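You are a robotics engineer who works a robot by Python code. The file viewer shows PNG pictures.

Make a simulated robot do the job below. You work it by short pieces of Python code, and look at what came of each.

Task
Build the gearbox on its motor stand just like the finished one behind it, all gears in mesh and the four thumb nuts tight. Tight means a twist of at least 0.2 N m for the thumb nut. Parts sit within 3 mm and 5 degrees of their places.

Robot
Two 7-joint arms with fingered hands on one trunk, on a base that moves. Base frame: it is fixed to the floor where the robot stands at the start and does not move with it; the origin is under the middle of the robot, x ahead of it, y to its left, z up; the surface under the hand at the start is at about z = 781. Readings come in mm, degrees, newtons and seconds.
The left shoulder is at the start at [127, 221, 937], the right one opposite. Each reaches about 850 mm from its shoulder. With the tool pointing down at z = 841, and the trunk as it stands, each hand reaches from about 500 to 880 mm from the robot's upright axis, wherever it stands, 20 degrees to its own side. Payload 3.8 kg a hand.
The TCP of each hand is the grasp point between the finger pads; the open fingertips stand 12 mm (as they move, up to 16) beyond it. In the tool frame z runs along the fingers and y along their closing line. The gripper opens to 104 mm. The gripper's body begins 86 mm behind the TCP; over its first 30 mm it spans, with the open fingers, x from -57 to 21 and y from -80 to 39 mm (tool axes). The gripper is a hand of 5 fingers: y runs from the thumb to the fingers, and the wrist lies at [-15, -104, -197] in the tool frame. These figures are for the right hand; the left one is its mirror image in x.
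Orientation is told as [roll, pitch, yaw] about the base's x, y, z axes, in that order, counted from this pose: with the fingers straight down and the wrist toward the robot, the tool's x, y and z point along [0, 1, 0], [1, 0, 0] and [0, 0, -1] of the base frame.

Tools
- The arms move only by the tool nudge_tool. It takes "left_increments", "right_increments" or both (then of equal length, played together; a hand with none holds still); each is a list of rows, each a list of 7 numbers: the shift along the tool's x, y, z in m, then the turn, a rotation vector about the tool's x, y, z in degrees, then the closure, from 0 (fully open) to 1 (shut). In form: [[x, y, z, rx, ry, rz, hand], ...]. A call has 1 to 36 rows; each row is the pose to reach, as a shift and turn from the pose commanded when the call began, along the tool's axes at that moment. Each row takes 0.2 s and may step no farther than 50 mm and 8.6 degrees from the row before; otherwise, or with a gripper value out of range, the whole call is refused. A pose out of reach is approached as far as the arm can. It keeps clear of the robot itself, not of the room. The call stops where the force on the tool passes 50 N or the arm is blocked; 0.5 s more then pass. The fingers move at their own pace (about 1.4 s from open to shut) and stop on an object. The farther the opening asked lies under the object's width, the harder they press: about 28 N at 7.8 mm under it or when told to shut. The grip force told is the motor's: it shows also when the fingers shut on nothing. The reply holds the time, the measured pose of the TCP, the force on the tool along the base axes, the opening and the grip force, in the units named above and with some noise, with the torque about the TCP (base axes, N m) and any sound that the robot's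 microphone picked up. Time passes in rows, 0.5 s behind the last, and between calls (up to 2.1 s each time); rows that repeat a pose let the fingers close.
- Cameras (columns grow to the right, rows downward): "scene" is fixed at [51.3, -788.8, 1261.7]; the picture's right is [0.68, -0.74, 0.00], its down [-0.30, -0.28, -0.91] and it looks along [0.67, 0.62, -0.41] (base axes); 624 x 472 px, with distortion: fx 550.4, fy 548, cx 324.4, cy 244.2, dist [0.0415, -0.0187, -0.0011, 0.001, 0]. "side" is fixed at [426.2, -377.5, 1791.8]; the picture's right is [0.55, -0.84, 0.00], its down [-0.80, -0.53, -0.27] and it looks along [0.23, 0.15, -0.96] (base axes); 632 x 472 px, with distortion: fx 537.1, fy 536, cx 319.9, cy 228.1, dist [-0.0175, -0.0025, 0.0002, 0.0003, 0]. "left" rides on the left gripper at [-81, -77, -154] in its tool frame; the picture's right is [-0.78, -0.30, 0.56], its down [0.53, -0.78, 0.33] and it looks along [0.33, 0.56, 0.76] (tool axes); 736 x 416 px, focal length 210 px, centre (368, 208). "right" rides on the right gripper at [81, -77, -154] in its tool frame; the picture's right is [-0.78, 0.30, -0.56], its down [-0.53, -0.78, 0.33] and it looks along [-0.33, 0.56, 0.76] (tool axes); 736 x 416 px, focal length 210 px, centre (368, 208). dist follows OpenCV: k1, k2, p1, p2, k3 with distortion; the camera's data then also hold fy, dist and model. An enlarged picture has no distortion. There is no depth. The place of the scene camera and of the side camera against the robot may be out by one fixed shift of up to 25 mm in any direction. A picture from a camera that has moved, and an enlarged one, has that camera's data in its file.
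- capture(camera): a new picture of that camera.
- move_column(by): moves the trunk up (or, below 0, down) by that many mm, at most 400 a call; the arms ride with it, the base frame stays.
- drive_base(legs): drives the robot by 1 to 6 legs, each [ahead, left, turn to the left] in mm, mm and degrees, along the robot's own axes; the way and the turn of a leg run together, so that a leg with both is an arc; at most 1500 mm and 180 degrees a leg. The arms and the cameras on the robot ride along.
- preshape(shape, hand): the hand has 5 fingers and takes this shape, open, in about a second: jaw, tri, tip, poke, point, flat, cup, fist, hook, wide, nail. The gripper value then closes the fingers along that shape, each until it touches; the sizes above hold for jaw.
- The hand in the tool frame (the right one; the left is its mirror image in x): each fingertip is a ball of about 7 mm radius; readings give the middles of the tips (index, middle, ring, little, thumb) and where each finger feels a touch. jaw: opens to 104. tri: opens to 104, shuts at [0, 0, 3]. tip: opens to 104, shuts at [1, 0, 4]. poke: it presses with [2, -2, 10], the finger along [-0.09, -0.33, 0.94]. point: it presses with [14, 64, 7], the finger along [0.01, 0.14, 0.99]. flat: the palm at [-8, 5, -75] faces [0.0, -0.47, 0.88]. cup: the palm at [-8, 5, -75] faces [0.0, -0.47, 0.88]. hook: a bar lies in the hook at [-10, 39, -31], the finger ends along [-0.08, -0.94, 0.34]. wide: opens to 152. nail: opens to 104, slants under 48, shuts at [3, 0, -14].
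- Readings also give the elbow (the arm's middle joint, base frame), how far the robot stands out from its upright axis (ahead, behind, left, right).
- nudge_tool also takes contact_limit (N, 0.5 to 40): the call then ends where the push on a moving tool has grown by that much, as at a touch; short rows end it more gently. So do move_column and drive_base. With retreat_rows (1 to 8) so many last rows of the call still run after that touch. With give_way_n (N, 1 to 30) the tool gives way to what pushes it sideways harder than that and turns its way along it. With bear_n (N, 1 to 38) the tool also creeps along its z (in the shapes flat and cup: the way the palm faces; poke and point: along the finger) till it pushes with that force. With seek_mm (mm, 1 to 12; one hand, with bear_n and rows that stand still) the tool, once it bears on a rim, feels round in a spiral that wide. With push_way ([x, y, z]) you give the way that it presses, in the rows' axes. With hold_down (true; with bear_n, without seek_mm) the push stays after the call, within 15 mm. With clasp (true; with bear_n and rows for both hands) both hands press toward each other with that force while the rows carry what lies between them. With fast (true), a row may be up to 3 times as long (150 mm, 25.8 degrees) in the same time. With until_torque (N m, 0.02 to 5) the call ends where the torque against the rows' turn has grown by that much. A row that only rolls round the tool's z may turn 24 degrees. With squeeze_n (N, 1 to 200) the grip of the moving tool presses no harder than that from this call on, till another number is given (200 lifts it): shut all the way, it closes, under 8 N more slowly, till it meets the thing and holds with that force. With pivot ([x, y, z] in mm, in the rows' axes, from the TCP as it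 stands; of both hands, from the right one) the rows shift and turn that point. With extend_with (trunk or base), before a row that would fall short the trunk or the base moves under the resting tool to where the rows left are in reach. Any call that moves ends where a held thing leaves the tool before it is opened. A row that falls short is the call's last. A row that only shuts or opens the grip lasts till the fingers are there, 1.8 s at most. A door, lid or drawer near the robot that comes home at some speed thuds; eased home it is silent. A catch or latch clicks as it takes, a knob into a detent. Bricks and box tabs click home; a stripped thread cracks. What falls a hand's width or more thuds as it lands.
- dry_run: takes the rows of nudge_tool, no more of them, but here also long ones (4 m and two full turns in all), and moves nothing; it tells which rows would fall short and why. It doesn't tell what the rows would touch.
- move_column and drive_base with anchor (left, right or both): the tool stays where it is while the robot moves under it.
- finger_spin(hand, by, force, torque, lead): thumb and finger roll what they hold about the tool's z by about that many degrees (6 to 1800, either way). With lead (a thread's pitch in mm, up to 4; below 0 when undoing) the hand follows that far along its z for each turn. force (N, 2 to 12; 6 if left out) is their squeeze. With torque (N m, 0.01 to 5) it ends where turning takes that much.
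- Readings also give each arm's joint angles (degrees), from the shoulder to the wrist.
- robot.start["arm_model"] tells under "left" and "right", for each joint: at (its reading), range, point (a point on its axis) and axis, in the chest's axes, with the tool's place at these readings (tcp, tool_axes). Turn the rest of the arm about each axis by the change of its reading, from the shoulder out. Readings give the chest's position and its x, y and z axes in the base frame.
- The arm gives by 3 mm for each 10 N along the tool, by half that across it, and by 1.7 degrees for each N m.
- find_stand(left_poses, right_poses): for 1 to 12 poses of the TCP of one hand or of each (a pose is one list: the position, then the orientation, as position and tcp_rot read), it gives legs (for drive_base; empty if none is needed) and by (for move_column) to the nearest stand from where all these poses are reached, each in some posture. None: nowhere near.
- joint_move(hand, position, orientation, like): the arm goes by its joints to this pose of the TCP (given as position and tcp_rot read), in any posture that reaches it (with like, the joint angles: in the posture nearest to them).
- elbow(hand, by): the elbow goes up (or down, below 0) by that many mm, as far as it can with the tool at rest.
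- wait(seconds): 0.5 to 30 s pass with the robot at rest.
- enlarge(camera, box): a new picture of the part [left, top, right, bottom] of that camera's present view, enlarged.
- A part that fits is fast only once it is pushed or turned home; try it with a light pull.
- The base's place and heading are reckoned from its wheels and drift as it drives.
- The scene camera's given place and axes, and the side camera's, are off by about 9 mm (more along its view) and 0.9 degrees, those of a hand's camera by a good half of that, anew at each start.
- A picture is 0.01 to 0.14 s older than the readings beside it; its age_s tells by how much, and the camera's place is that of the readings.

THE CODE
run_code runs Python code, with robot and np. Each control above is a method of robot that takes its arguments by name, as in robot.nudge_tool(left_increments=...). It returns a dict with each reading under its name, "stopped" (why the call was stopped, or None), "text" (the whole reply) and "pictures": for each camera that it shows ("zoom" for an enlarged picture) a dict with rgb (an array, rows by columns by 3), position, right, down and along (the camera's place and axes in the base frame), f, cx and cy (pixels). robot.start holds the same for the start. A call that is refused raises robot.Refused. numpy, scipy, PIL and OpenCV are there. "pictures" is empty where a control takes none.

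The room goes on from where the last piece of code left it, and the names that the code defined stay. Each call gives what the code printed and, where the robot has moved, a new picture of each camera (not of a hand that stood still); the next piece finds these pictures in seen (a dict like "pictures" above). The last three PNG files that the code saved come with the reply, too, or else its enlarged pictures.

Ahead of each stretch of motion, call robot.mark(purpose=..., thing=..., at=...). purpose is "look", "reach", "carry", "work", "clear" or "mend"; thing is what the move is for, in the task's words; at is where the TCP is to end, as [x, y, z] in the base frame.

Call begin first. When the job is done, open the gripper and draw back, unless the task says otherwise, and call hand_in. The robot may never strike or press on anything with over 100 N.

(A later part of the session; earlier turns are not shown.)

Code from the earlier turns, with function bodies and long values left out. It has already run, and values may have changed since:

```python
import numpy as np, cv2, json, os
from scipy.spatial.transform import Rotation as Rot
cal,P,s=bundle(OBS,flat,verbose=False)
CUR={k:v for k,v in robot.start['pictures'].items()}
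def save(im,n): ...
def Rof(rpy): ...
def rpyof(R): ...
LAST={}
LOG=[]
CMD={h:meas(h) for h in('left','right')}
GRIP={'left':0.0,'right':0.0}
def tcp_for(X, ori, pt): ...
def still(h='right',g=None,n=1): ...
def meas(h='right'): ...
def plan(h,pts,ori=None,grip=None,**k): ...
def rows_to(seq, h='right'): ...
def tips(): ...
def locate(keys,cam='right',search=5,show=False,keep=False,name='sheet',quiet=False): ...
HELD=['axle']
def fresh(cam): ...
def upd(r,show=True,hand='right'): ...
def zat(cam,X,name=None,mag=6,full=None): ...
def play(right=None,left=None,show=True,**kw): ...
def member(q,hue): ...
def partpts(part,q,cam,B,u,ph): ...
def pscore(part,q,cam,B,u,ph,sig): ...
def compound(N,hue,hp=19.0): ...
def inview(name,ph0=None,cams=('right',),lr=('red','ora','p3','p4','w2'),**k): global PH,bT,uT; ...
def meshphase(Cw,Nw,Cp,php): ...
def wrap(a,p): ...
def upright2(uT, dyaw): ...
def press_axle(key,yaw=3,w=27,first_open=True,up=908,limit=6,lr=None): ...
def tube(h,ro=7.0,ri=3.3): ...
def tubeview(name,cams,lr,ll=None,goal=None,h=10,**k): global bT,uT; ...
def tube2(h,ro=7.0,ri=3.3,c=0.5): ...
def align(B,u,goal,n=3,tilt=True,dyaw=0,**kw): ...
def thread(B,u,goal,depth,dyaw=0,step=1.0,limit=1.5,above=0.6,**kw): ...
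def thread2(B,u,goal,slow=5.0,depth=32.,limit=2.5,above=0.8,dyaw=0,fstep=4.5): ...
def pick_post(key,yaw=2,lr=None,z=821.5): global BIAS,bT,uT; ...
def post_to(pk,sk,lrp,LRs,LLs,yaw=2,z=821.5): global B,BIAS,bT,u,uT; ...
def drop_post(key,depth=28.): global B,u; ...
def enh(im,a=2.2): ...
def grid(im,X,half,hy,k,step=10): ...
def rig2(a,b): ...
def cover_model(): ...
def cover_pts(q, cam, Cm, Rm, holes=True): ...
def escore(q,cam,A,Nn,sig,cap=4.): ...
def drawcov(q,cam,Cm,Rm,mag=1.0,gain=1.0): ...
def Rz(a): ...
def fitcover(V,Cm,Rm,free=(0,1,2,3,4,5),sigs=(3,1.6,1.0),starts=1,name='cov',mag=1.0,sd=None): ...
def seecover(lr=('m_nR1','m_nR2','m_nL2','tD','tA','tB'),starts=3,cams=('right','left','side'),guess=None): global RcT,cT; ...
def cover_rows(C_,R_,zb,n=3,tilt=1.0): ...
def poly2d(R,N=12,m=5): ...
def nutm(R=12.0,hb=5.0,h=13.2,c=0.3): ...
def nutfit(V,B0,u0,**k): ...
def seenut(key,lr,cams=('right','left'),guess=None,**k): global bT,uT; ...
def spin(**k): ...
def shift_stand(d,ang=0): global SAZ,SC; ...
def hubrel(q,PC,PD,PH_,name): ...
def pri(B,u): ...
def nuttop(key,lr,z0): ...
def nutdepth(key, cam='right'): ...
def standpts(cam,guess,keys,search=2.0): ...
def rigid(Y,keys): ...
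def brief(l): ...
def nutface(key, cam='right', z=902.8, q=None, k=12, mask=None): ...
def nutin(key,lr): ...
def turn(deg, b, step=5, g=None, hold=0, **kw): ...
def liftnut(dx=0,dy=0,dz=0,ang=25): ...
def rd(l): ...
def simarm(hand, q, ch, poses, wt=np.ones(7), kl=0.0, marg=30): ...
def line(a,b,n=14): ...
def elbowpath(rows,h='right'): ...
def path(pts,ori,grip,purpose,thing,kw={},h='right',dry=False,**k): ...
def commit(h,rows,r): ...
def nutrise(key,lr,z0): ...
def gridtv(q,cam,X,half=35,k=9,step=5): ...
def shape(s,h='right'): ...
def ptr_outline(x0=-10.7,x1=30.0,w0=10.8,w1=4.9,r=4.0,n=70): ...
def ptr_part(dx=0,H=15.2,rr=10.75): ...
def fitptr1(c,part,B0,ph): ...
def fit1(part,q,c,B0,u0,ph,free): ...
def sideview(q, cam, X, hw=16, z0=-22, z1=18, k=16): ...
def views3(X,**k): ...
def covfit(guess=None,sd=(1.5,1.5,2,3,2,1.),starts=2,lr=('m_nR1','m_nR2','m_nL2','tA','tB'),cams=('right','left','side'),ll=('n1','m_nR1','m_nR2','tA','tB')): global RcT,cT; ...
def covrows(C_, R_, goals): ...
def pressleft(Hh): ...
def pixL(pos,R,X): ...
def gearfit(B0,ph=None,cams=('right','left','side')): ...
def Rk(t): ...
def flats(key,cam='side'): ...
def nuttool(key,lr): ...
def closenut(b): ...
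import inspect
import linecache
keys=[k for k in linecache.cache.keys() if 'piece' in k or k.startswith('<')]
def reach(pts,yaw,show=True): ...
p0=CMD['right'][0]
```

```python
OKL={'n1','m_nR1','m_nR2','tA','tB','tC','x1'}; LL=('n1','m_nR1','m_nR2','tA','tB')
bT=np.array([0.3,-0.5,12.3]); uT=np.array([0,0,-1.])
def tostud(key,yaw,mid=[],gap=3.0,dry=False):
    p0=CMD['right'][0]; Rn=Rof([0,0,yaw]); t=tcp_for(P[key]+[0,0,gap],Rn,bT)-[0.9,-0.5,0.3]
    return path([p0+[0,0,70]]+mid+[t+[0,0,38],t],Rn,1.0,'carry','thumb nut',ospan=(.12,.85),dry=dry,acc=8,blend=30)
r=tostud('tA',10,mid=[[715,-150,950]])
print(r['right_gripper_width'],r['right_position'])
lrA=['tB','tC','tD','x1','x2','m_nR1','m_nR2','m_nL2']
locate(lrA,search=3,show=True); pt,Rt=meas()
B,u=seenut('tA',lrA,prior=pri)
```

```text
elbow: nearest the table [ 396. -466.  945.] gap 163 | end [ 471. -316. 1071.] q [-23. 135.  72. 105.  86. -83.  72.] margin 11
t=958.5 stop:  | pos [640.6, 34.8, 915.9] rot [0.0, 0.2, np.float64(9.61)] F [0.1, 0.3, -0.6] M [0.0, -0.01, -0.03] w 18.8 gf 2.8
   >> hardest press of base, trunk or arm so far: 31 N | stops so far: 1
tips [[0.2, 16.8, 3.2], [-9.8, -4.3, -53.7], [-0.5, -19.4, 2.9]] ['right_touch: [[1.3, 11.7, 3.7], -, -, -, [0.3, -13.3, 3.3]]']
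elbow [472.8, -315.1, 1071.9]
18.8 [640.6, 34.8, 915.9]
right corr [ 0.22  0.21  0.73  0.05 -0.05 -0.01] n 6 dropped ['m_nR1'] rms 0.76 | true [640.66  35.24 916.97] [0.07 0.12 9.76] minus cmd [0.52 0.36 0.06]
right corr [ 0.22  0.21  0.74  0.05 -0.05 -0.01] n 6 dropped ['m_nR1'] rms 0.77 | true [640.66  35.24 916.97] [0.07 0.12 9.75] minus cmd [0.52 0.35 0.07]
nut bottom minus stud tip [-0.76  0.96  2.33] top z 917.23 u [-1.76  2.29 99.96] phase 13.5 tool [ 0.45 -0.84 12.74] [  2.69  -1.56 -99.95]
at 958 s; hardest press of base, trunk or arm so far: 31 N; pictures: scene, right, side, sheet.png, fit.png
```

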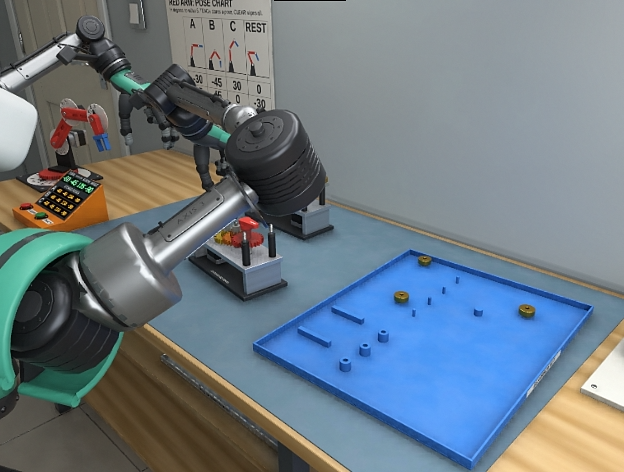

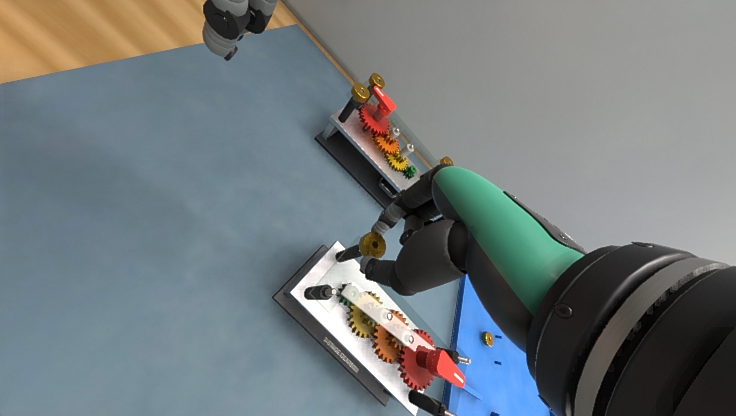

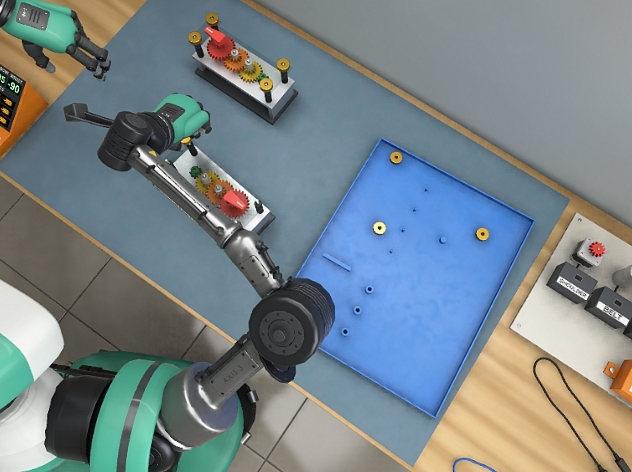

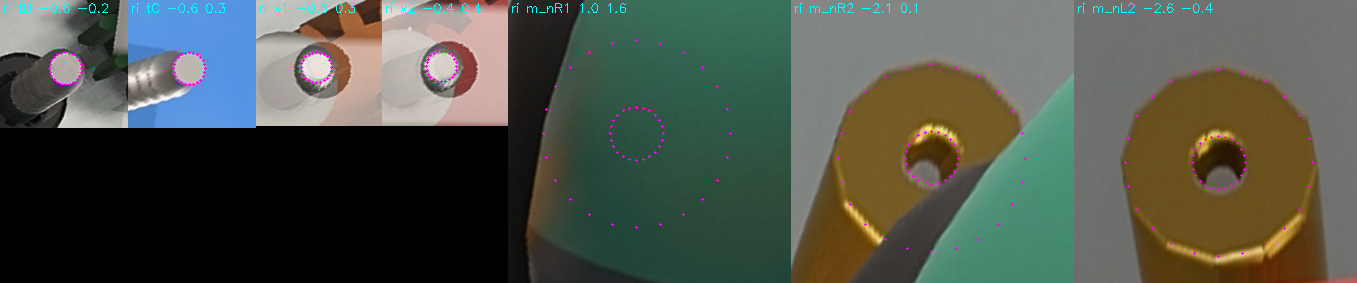

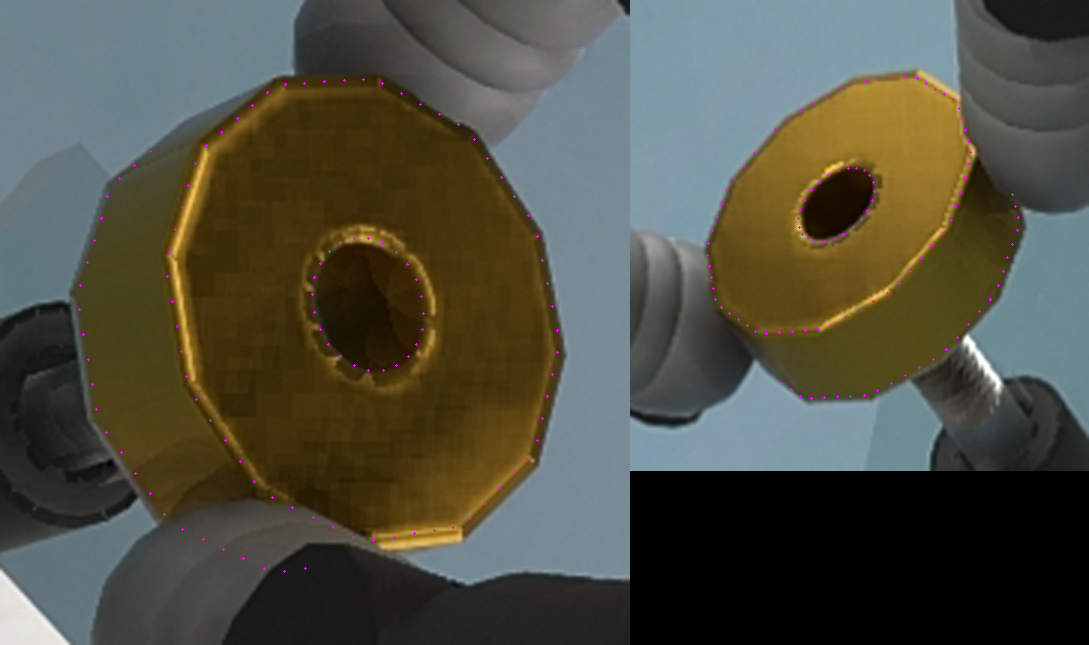

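```python
lrA=['tB','tC','tD','x1','x2','m_nL2']
B,u=seenut('tA',lrA,prior=pri)
u2=u*[.5,.5,1]; u2/=np.linalg.norm(u2)
robot.mark(purpose='carry',thing='thumb nut',at=(P['tA']+[0,0,4.5]).tolist())
r=thread(B,u2,P['tA'],9.0,limit=2.0)
locate(lrA,search=3); pt,Rt=meas()
B,u=seenut('tA',lrA,prior=pri)
```

```text
right corr [ 0.2   0.2   0.65  0.04 -0.07 -0.03] n 5 dropped [] rms 0.75 | true [640.68  35.19 916.92] [0.06 0.1  9.74] minus cmd [0.54 0.3  0.02]
nut bottom minus stud tip [-1.    0.93  2.39] top z 917.29 u [ 0.05  2.06 99.98] phase 10.5 tool [ 0.52 -1.09 12.63] [  2.13   0.21 -99.98]
t=961.1 stop:  | pos [642.3, 34.3, 905.2] rot [0.3, -0.3, np.float64(9.61)] F [-0.6, 0.0, -0.1] M [0.01, -0.02, -0.01] w 18.8 gf 2.7
   >> hardest press of base, trunk or arm so far: 31 N | stops so far: 1
went down 11.39716719596231 of 11.393307374481537
tips [[1.2, 15.6, 3.4], [-9.8, -4.3, -53.7], [-0.5, -19.4, 2.9]] ['right_touch: [[0.8, 11.6, 4.7], -, -, -, [-0.1, -14.6, 3.8]]']
right corr [-0.89  0.73 -0.08  0.13  0.02  0.07] n 5 dropped [] rms 0.80 | true [642.68  33.74 906.02] [ 0.36 -0.3   9.71] minus cmd [ 1.55 -0.08  0.52]
right corr [-0.89  0.73 -0.06  0.13  0.02  0.07] n 5 dropped [] rms 0.85 | true [642.67  33.74 906.03] [ 0.36 -0.29  9.71] minus cmd [ 1.54 -0.08  0.53]
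nut bottom minus stud tip [ 0.68 -0.64 -8.52] top z 906.38 u [-0.39  2.57 99.97] phase 11.1 tool [ 0.38 -1.5  12.65] [  3.23   0.56 -99.95]
at 961 s; hardest press of base, trunk or arm so far: 31 N; pictures: scene, right, side, fit.png
```

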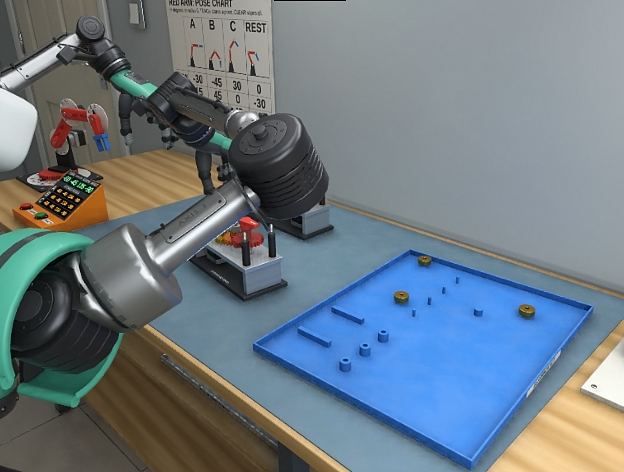

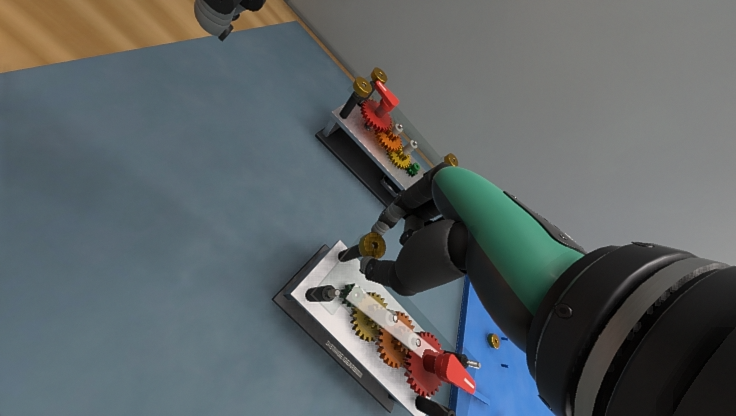

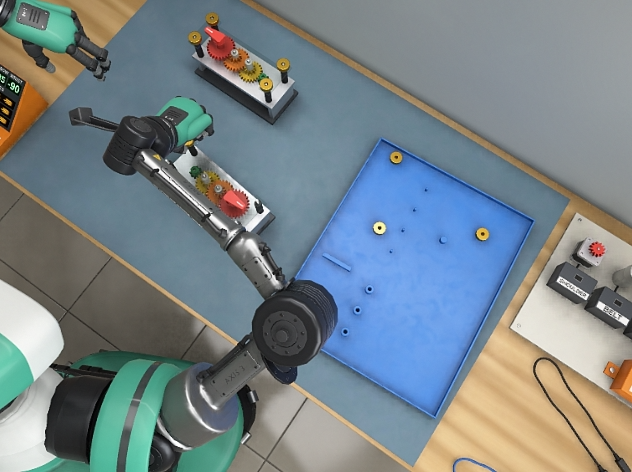

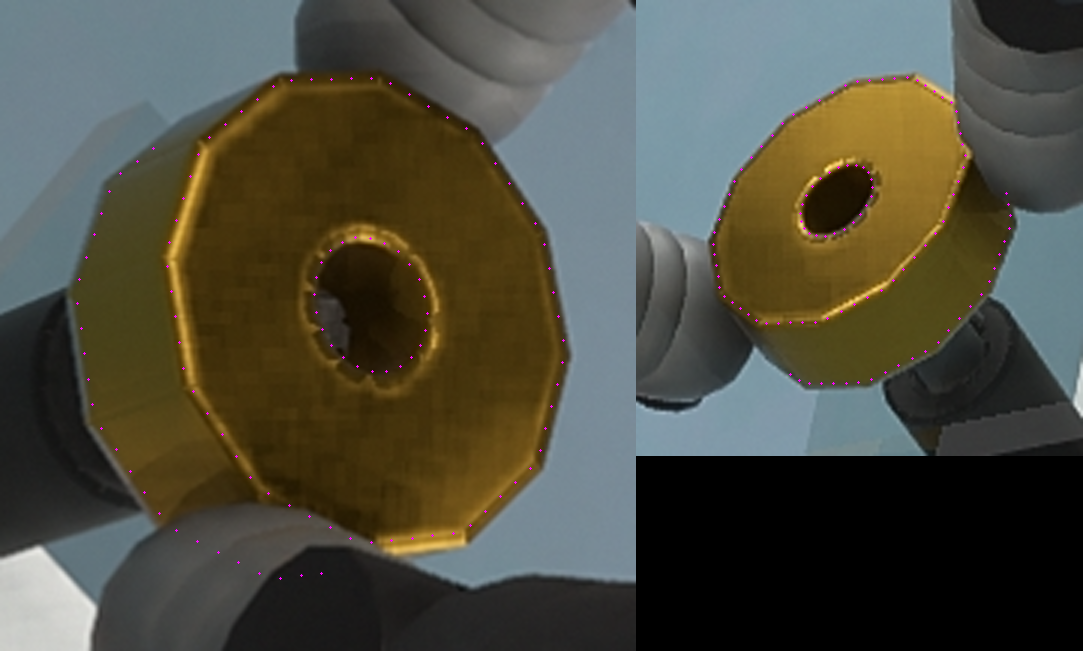

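```python
robot.mark(purpose='work',thing='thumb nut',at=[640.8,34.5,903.0])
p0=CMD['right'][0]
r=play(right=rows_to([(p0+[-0.6,0.2,-0.4],None,1.0),(p0+[-1.1,0.4,-0.9],None,1.0)]),contact_limit=2.5); tips()
r=spin(by=470,force=6)
HELD[0]=None
def nuth(key,lr,z0,cams=('right','left')):
    global pt,Rt
    locate(lr,search=2,quiet=True)
    if 'left' in cams: locate([x for x in LL if x!=key],cam='left',search=2,quiet=True)
    B0=np.array([P[key][0],P[key][1],z0-13.]); V=[(zat(c,B0+[0,0,9]),c) for c in cams]
    pr=lambda B,u:1.5*np.sum((B[:2]-P[key][:2])**2)/0.4**2
    B_,u_,p_=nutfit(V,B0,np.array([0,0,1.]),fixu=True,prior=pr); pt,Rt=meas()
    print('nut top z %.2f'%(B_[2]+13),'off stud',(B_-P[key])[:2],'phase %.1f'%p_[0],'in tool',Rt.T@(B_+[0,0,9]-pt),'true tcp',pt,'yaw %.1f'%rpyof(Rt)[2]); return B_,p_[0]
B,ph=nuth('tA',lrA,905.3)
```

```text
t=962.1 stop: stopped in row 2 (right hand): the force on the tool changed by as muc | pos [642.1, 34.1, 904.9] rot [0.2, -0.2, np.float64(9.61)] F [0.5, -1.5, -0.2] M [-0.01, 0.03, -0.02] w 20.7 gf 3.9
   syncR [ 0.45 -0.17  9.92] [1. 1. 1.]
   sync [641.92  34.09 904.81] moved [ 0.79  0.26 -0.69]
   >> hardest press of base, trunk or arm so far: 31 N | stops so far: 1
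tips [[1.2, 15.6, 3.4], [-9.8, -4.3, -53.7], [-0.5, -19.4, 2.9]] ['right_touch: [[1.4, 11.3, 4.2], -, -, -, [1.2, -13.8, 3.5]]']
t=986.5 stop:  | pos [642.0, 34.1, 904.7] rot [0.3, -0.2, np.float64(9.61)] F [0.2, -0.3, 0.3] M [0.01, 0.03, 0.02] w 29.2 gf 0.2
   >> hardest press of base, trunk or arm so far: 31 N | stops so far: 1 | fingers rolled: 468.0 | strokes: 12
tips [[6.6, 20.2, 3.9], [-8.6, -2.7, -45.3], [-7.1, -22.9, 2.8]] []
   syncR [ 0.5  -0.2   9.93] [1. 1. 1.]
   sync [642.04  33.98 904.9 ] moved [ 0.12 -0.1   0.09]
nut top z 904.55 off stud [ 0.45 -0.24] phase 7.6 in tool [ 0.87 -1.24  5.09] true tcp [642.3   33.68 905.65] yaw 9.7
at 987 s; hardest press of base, trunk or arm so far: 31 N; pictures: scene, right, side, fit.png
```

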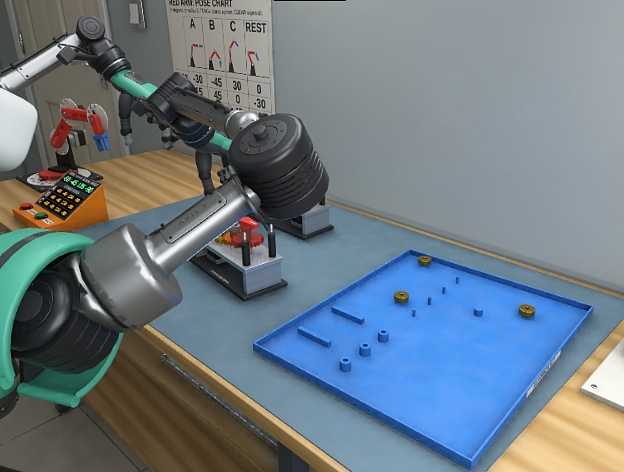

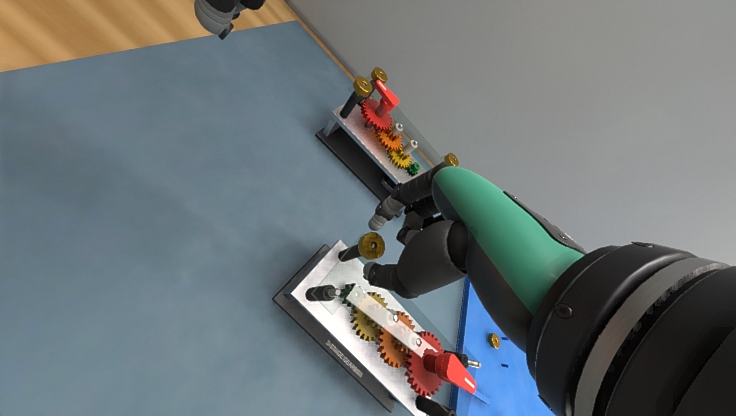

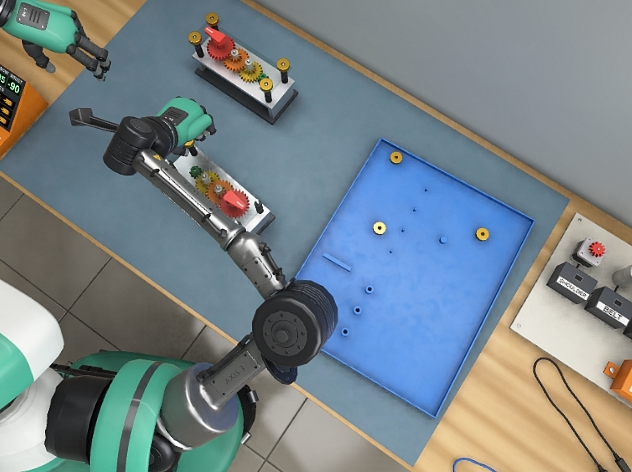

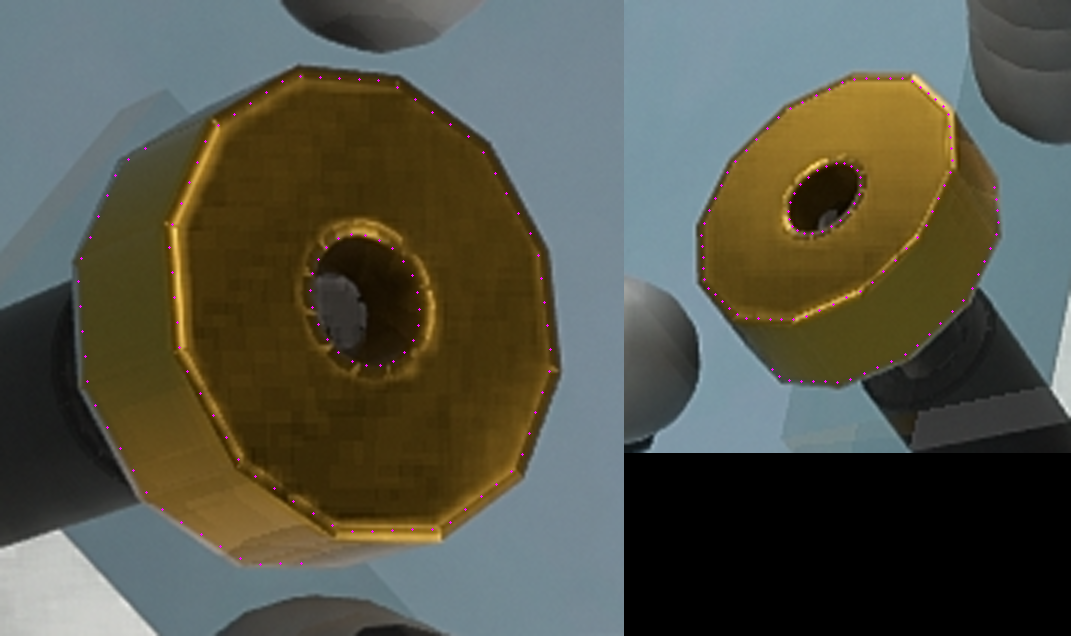

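```python
def follow(B,yaw,zin=3.0,g=None,**kw):
    # bring the nut head's middle to the pinch point while the hand turns about the stud
    pt,Rt=meas(); p0,Rc=CMD['right']; H=B+[0,0,9]; b=Rt.T@(H-pt); want=np.array([0.3,-0.3,zin])
    y0=rpyof(Rc)[2]; R1=Rof([0,0,yaw]); A=p0+Rc@b; rv=Rot.from_matrix(R1@Rc.T).as_rotvec()
    n=max(2,int(np.ceil(abs(yaw-y0)/8.))); g=GRIP['right'] if g is None else g; seq=[]
    for i in range(n):
        t=(i+1)/n; R_=Rot.from_rotvec(rv*t).as_matrix()@Rc; bt=b+(want-b)*t; pz=A-R_@bt; pz[2]=max(pz[2],902.1); seq.append((pz,R_,g))
    r=play(right=rows_to(seq),**kw); tips(); return r
r=follow(B,32,zin=2.9)
r=spin(by=470,force=6)
lrA2=['tA','tB','x1','x2','m_nL2','m_nL1']
locate(lrA2,search=2,show=True)
B,ph=nuth('tA',['tB','x1','x2','m_nL2'],903.3)
```

```text
t=987.8 stop:  | pos [640.9, 34.7, 903.5] rot [-0.1, -0.1, np.float64(32.11)] F [0.5, 0.3, 0.1] M [0.04, -0.03, -0.01] w 28.0 gf 0.0
   >> hardest press of base, trunk or arm so far: 31 N | stops so far: 1
tips [[-0.4, 21.4, 4.2], [-9.6, -3.4, -48.2], [0.3, -22.9, 3.2]] []
t=1014.3 stop:  | pos [641.1, 34.7, 903.5] rot [-0.1, 0.0, np.float64(31.91)] F [-1.5, -0.6, 0.2] M [-0.02, 0.04, 0.01] w 26.8 gf 0.1
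   >> hardest press of base, trunk or arm so far: 31 N | stops so far: 1 | fingers rolled: 464.0 | strokes: 12
tips [[4.3, 20.8, 4.5], [-7.2, -3.1, -51.5], [-3.8, -21.6, 3.3]] ['right_mean force: [-0.22, -0.07, 0.2]']
   syncR [-0.01  0.17 31.96] [1. 1. 1.]
   sync [641.24  34.12 902.71] moved [ 0.15 -0.46 -0.  ]
right corr [-0.96  0.57  0.68 -0.03  0.06 -0.05] n 5 dropped ['m_nL1'] rms 0.69 | true [641.53  34.36 903.15] [ 0.01 -0.06 31.88] minus cmd [0.29 0.24 0.43]
nut top z 902.99 off stud [ 0.3  -0.14] phase 2.7 in tool [ 0.51 -0.59  4.21] true tcp [641.56  34.33 903.21] yaw 31.9
at 1014 s; hardest press of base, trunk or arm so far: 31 N; pictures: scene, right, side, sheet.png, fit.png
```

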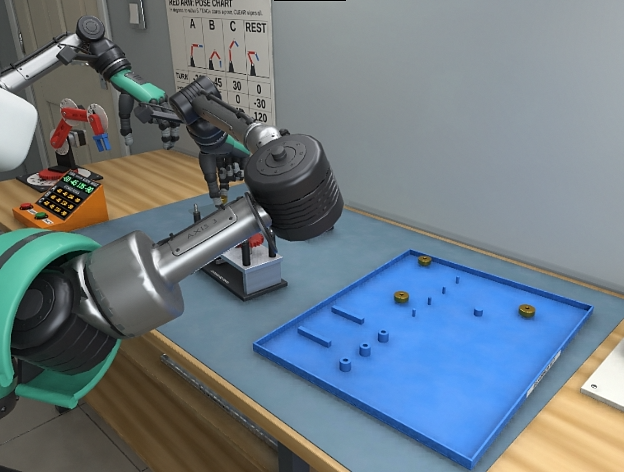

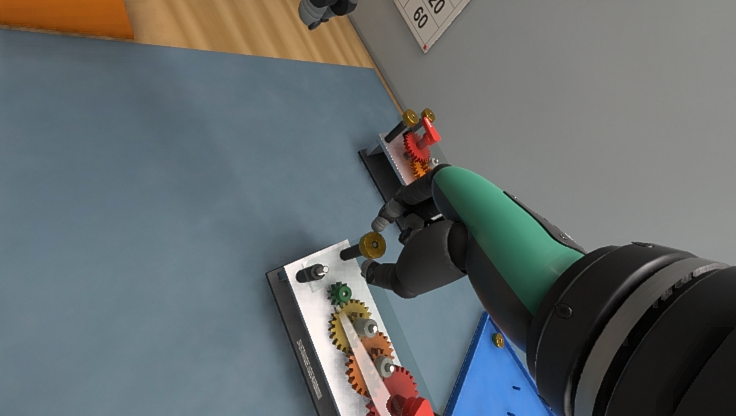

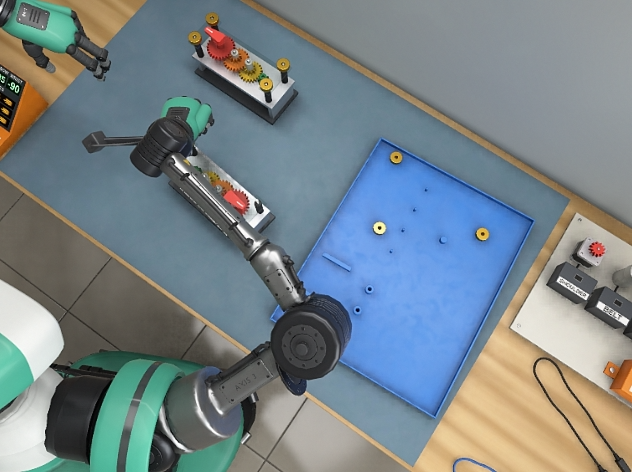

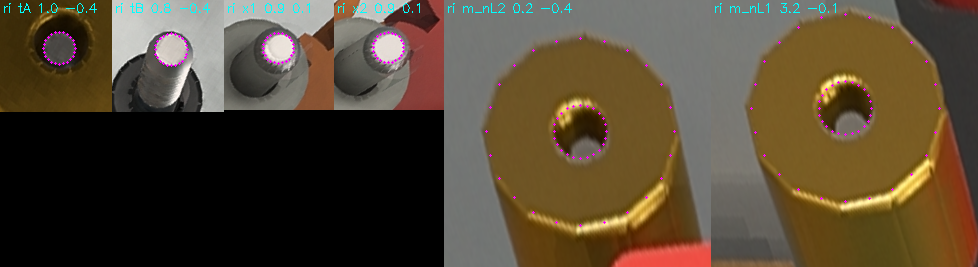

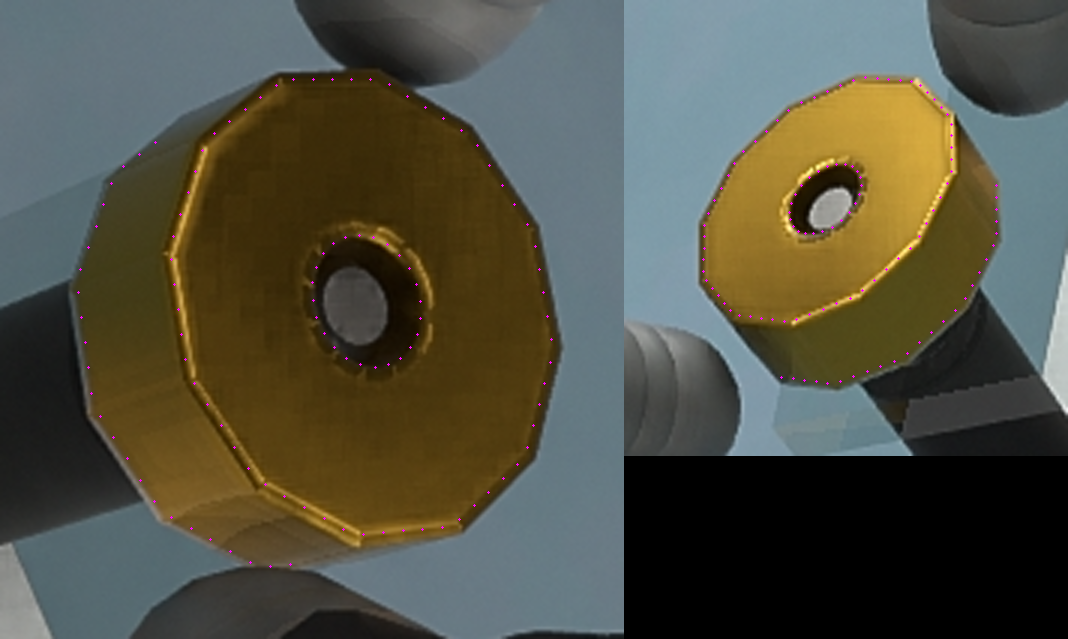

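```python
r=follow(B,66,zin=3.6)
r=spin(by=160,force=6)
lrA=['tA','tB','x1','x2','m_nL2']
locate(lrA,search=2,show=True)
B,ph=nuth('tA',['tA','tB','x1','x2'],902.7)
Yn,ph2,rr,vis=nutface('tA'); print(Yn-P['tA'],ph2,rr)
```

```text
t=1015.8 stop:  | pos [640.3, 34.6, 901.2] rot [-0.1, 0.0, np.float64(66.21)] F [-0.2, 1.0, -0.5] M [0.0, -0.05, 0.0] w 24.8 gf 0.0
   >> hardest press of base, trunk or arm so far: 31 N | stops so far: 1
tips [[-0.4, 20.3, 3.8], [-9.0, -3.5, -47.2], [0.0, -21.6, 3.0]] []
t=1026.9 stop: it turns too hard, or the strokes slip, at about 0.17 N m | pos [640.7, 34.2, 901.5] rot [-0.2, -0.2, np.float64(66.01)] F [-0.2, 0.4, 0.0] M [-0.04, -0.02, 0.0] w 28.1 gf 0.2
   >> hardest press of base, trunk or arm so far: 31 N | stops so far: 1 | fingers rolled: 141.0 | strokes: 4 | stopped: it turns too hard, or the strokes slip, at about 0.17 N m
tips [[4.4, 19.5, 4.6], [-8.8, -2.4, -51.2], [-3.2, -22.1, 3.0]] ['right_mean force: [0.79, 0.85, 0.12]']
   syncR [-0.01 -0.07 66.03] [1. 1. 1.]
   sync [640.59  34.44 902.  ] moved [-0.27  0.06 -0.1 ]
right corr [ 0.1   1.29 -0.47  0.06  0.04  0.05] n 4 dropped ['m_nL2'] rms 0.53 | true [641.41  34.95 902.12] [-0.07 -0.15 66.11] minus cmd [0.82 0.51 0.12]
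nut top z 902.75 off stud [ 0.16 -0.07] phase 11.6 in tool [ 0.52 -0.71  3.37] true tcp [641.4   34.95 902.12] yaw 66.1
[0.42 0.01 0.9 ] 12.164531070106634 11.874920314935814
at 1027 s; hardest press of base, trunk or arm so far: 31 N; pictures: scene, right, side, sheet.png, fit.png
```

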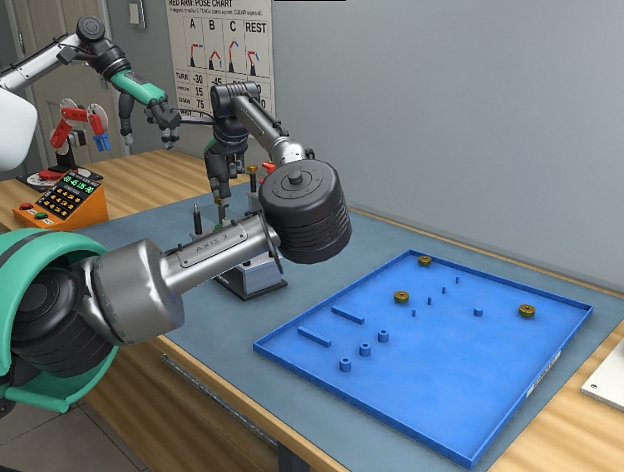

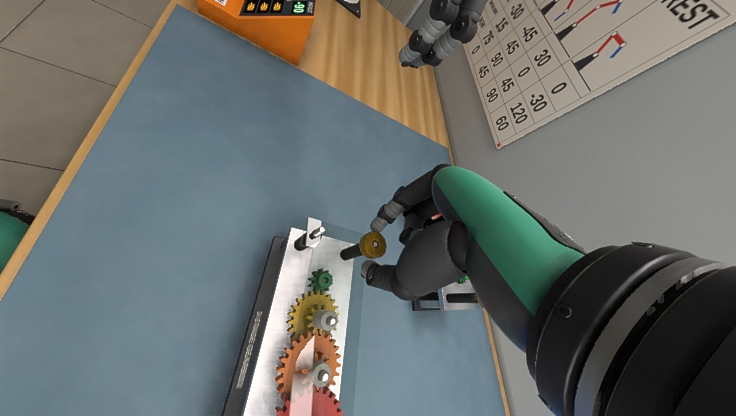

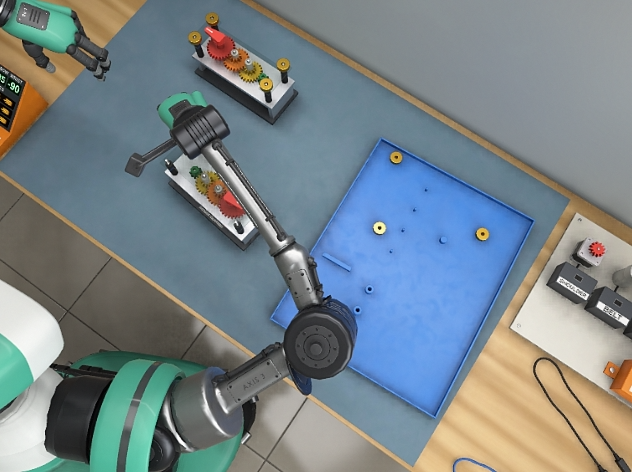

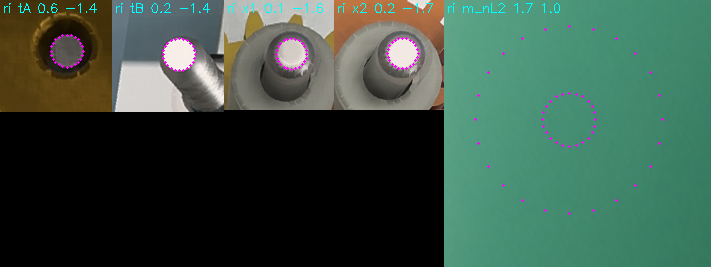

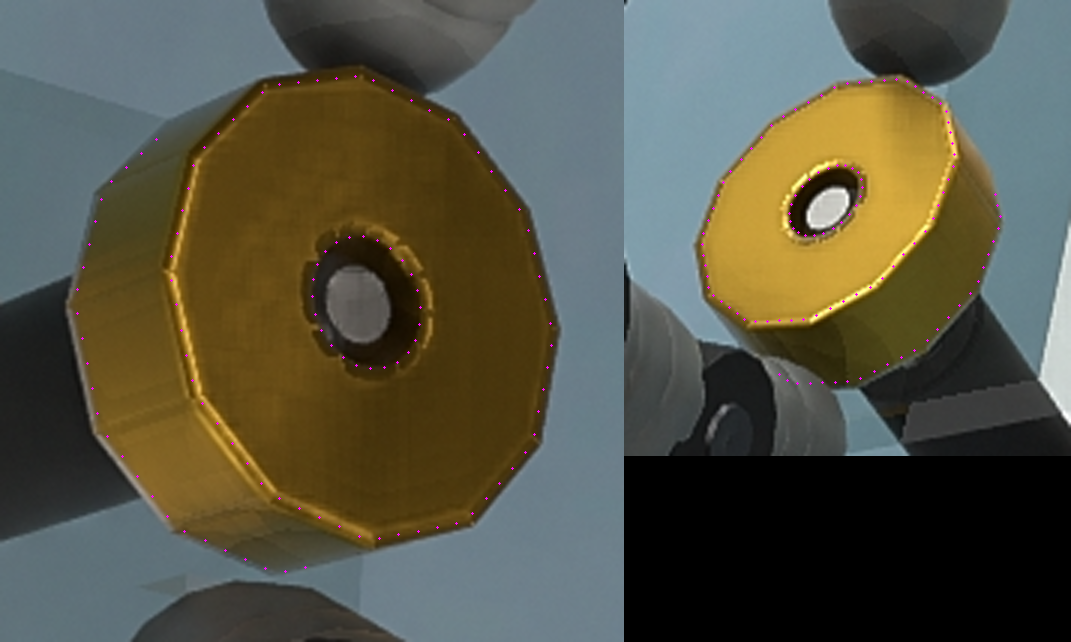

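```python
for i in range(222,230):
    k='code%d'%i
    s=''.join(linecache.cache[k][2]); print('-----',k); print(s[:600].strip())
idx=[i for i,l in enumerate(LOG) if 'right_shape: tip' in l and 'right_gripper_force: ' in l and float(l.split('right_gripper_force: ')[1].split('\n')[0])>9]
for i in idx[-14:]:
    d=dict(x.split(': ',1) for x in LOG[i].split('\n') if ': ' in x); print(brief(LOG[i]),d['right_fingertips'][:20],d['right_fingertips'][-20:])
```

```text
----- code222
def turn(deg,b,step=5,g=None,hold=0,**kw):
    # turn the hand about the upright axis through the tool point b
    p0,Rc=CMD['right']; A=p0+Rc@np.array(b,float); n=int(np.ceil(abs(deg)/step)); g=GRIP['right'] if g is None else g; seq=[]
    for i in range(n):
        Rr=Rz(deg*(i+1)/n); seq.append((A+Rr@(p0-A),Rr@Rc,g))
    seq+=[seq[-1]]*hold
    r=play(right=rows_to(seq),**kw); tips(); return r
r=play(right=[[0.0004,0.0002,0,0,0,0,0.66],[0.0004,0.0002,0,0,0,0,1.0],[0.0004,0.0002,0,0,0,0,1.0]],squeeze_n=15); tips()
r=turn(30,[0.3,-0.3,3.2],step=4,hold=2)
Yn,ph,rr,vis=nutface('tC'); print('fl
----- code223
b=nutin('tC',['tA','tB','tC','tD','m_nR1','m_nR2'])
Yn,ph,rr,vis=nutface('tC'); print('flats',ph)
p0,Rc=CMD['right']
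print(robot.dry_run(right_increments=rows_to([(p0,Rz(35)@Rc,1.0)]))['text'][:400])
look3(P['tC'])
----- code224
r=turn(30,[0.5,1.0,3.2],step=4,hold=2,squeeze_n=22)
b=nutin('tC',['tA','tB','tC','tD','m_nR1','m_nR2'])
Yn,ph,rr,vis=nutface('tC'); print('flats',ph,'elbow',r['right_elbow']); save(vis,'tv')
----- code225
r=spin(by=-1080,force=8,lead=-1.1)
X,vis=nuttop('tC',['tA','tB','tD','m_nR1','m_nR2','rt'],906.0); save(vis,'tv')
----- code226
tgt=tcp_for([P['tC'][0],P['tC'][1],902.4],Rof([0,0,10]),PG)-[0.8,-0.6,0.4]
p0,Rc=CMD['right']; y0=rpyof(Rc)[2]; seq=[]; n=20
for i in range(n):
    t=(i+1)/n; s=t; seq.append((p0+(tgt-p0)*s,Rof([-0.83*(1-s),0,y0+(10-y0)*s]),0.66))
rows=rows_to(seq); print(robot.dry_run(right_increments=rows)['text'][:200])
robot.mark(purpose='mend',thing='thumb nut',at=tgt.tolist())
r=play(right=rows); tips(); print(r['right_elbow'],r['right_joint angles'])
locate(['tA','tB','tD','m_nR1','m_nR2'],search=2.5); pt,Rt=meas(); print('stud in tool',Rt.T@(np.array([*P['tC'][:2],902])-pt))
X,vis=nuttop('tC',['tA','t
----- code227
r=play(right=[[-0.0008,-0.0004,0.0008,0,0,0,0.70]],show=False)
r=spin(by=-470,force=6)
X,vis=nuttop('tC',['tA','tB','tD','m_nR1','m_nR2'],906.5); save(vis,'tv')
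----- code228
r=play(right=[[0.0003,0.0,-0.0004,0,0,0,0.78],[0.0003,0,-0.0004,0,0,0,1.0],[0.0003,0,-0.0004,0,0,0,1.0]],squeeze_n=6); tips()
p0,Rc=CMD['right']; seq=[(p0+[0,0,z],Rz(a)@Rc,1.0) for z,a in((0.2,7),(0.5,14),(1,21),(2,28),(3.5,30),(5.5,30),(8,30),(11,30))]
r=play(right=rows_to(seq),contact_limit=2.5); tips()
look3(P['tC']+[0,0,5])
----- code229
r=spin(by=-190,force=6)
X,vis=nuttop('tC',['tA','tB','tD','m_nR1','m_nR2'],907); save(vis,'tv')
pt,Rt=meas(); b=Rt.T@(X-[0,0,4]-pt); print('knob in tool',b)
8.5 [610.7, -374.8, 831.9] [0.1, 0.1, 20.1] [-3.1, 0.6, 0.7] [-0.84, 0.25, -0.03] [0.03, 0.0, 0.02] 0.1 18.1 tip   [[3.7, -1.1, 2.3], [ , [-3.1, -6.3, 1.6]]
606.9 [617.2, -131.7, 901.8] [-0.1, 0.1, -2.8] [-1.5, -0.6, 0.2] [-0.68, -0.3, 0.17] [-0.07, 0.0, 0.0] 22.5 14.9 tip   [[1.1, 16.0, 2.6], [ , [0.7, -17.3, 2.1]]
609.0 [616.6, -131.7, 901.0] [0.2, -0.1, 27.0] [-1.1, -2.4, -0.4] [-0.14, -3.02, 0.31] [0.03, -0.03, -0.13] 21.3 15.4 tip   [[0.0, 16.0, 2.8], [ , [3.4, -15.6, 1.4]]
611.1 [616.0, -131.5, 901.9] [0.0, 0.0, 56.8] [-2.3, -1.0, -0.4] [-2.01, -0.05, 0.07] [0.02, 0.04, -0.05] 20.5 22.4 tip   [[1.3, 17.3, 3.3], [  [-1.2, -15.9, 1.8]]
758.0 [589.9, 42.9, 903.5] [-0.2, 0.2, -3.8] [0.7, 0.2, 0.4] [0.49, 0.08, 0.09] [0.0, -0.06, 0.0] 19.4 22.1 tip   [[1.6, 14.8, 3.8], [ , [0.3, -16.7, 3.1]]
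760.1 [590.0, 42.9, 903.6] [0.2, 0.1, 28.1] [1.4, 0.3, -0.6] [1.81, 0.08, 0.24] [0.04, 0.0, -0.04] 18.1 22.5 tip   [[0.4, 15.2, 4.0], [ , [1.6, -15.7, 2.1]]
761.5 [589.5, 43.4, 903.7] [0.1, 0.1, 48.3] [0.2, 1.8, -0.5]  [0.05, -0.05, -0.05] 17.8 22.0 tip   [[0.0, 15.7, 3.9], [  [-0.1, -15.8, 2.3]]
at 1027 s; hardest press of base, trunk or arm so far: 31 N; pictures: none, as the robot has not moved
```

```python
c=robot.capture(camera='right'); print(list(c.keys())); print(c['text'][:600])
```

```text
['stopped', 'text', 'taken', 'pictures']
taken
at 1027 s; hardest press of base, trunk or arm so far: 31 N; pictures: none, as the robot has not moved
```

```python
def torque(n=3):
    M=[LAST['right_moment'][2]]; F=[]
    for i in range(n):
        r=upd(robot.wait(seconds=0.5),False); LOG.append(r['text']); M.append(r['right_moment'][2]); F.append(r['right_force'])
        if 'heard' in r['text']: print([l for l in r['text'].split('\n') if 'heard' in l])
    print('Mz',M,'mean %.3f'%np.mean(M),'F',np.mean(F,0)); return np.mean(M)
r=follow(B,72,zin=3.5,g=0.72)
r=play(right=still(g=1.0,n=2),squeeze_n=26); tips()
F=np.array(LAST['right_force']); print(F)
```

```text
t=1027.8 stop:  | pos [640.2, 34.5, 901.2] rot [-0.1, -0.2, np.float64(72.01)] F [-0.2, -0.4, 0.6] M [-0.03, 0.02, 0.02] w 27.4 gf 0.0
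   >> hardest press of base, trunk or arm so far: 31 N | stops so far: 1
tips [[-0.2, 21.5, 4.0], [-8.6, -4.2, -46.8], [0.1, -21.3, 3.6]] []
t=1029.4 stop:  | pos [640.3, 34.4, 900.9] rot [-0.1, 0.0, np.float64(71.91)] F [1.2, -0.8, 0.0] M [0.05, 0.0, -0.03] w 16.9 gf 26.4
   >> hardest press of base, trunk or arm so far: 31 N | stops so far: 1
tips [[0.2, 14.6, 3.7], [-9.5, -3.1, -54.4], [0.5, -16.4, 3.0]] ['right_mean force: [0.35, -0.03, -0.01]', 'right_touch: [[0.8, 11.3, 4.1], -, -, -, [-0.4, -11.6, 2.5]]']
[ 1.2 -0.8  0. ]
at 1029 s; hardest press of base, trunk or arm so far: 31 N; pictures: scene, right, side
```

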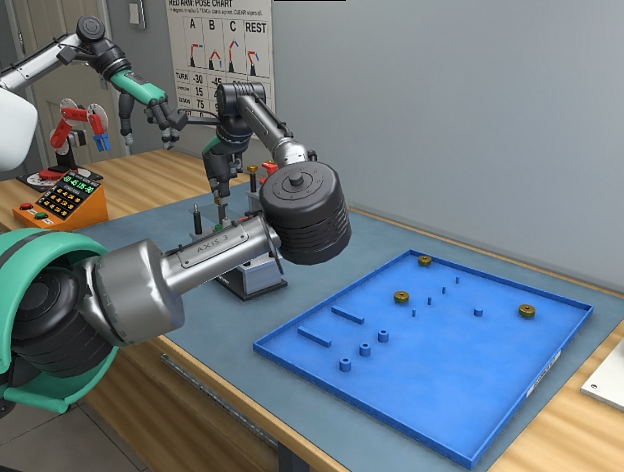

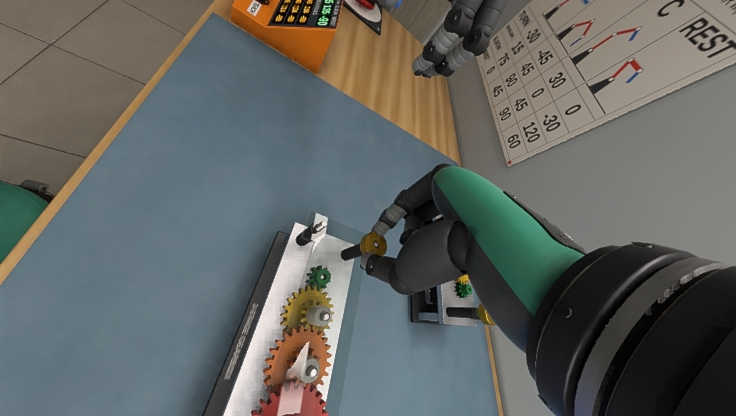

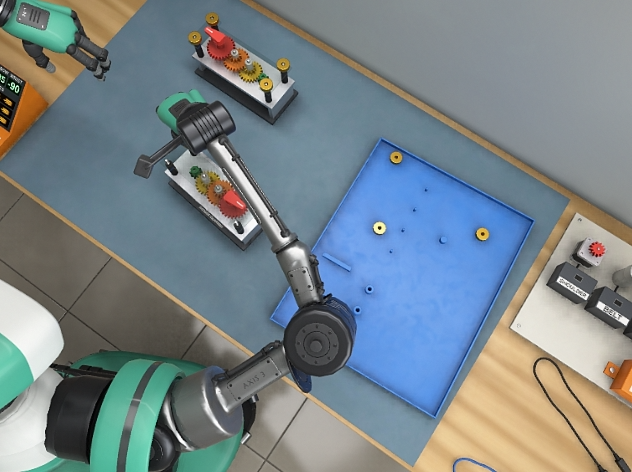

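```python
def tight(deg,b,db=(0,0),step=4,hold=2,**kw):
    # clockwise wrist turn about the stud; b: the stud in the tool, db: how far it may drift in the tool as the thumb gives
    p0,Rc=CMD['right']; b=np.array(b,float); A=p0+Rc@b; n=int(np.ceil(abs(deg)/step)); seq=[]
    for i in range(n):
        t=(i+1)/n; R_=Rz(-deg*t)@Rc; seq.append((A-R_@(b+np.array([db[0],db[1],0])*t),R_,1.0))
    seq+=[seq[-1]]*hold
    r=play(right=rows_to(seq),**kw); tips()
    Fm=np.array(r.get('right_mean force') or r['right_force']); print('force in tool',CMD['right'][1].T@Fm); return r
r=tight(30,[0.2,-0.2,3.2],(-0.9,0))
m=torque(2)
locate(['tA','tB','x1','x2'],search=1.5); Yn,ph2,rr,vis=nutface('tA'); print(Yn-P['tA'],'flats',ph2); save(vis,'tv')
```

```text
t=1031.5 stop:  | pos [640.1, 36.5, 902.4] rot [0.3, -0.3, np.float64(42.11)] F [-1.6, 1.6, 0.1] M [0.03, -0.02, 0.18] w 15.4 gf 26.1
   >> hardest press of base, trunk or arm so far: 31 N | stops so far: 1
tips [[2.1, 13.2, 4.3], [-8.0, -1.9, -59.5], [-5.4, -15.8, 2.2]] ['right_mean force: [-2.64, 1.99, 0.07]', 'right_touch: [[0.8, 11.6, 4.0], -, -, -, [-4.2, -12.7, 2.3]]']
force in tool [ 3.25 -0.63 -0.07]
Mz [0.18, 0.18, 0.21] mean 0.190 F [-1.05  0.3  -0.3 ]
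right corr [ 1.37  0.1   0.18 -0.04 -0.04  0.07] n 4 dropped [] rms 0.73 | true [640.99  35.3  901.9 ] [ 0.21 -0.24 42.25] minus cmd [ 1.35  0.57 -0.22]
[ 0.32 -0.2   0.9 ] flats 2.5956415293767447
at 1033 s; hardest press of base, trunk or arm so far: 31 N; pictures: scene, right, side, tv.png
```

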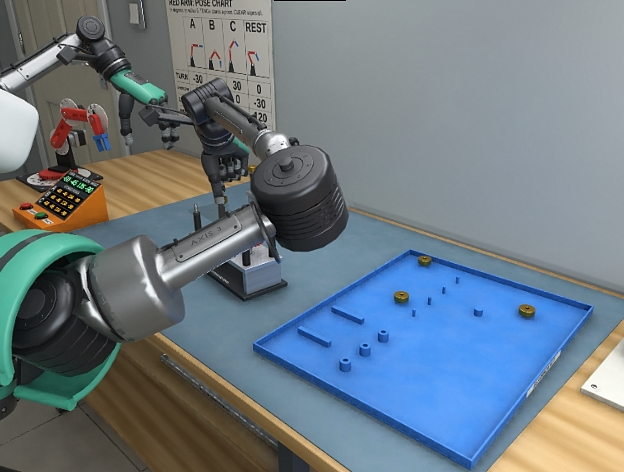

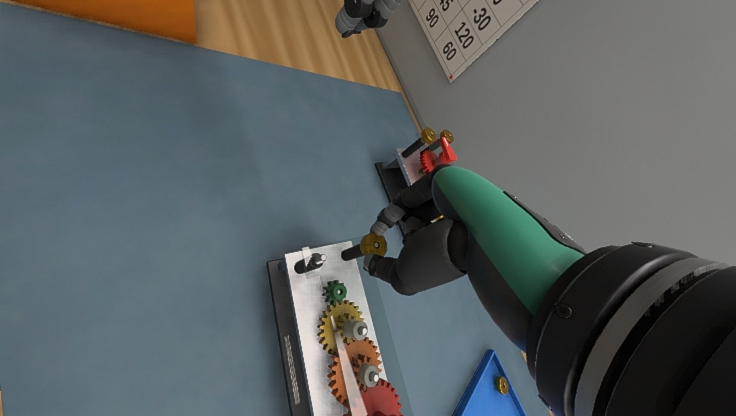

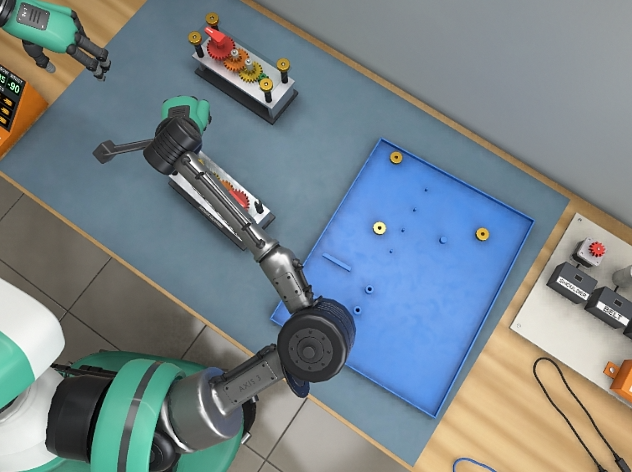

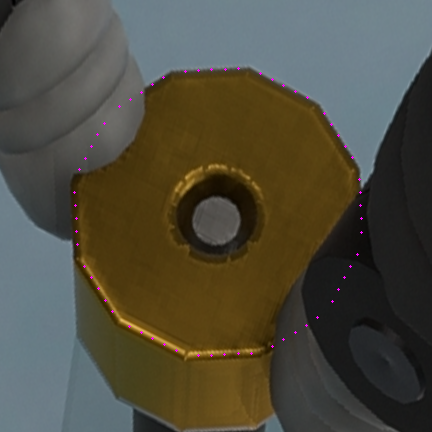

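```python
r=tight(22,[-0.7,-0.2,3.2],(-0.8,0))
m=torque(3)
locate(['tA','tB','x1','x2'],search=1.5); Yn,ph2,rr,vis=nutface('tA'); print(Yn-P['tA'],'flats',ph2); save(vis,'tv')
```

```text
t=1034.4 stop: stopped in row 7 (right hand): the held thing left the tool; the comma | pos [642.9, 41.3, 903.9] rot [0.3, -0.4, np.float64(22.91)] F [6.1, 7.3, -1.0] M [0.01, -0.03, -0.01] w 9.8 gf 25.2
   syncR [ 0.27 -0.5  23.27] [1. 1. 1.]
   sync [641.06  38.87 903.21] moved [1.43 3.32 1.08]
   >> hardest press of base, trunk or arm so far: 31 N | stops so far: 1
tips [[2.4, 3.3, 0.7], [-8.0, -1.9, -59.5], [11.8, 12.3, -6.3]] ['right_touch: [[3.5, 4.8, -1.8], -, -, -, -]']
force in tool [4.29 8.48 1.09]
Mz [-0.01, -0.01, -0.03, 0.01] mean -0.010 F [ 7.13  7.63 -1.53]
right corr [ 1.75 -0.95 -0.61 -0.05  0.    0.09] n 3 dropped ['x1'] rms 1.26 | true [646.72  39.7  902.75] [ 0.24 -0.37 23.05] minus cmd [ 5.66  0.82 -0.46]
[-2.8  -1.58  0.9 ] flats 14.256854548732099
at 1037 s; hardest press of base, trunk or arm so far: 31 N; pictures: scene, right, side, tv.png
```

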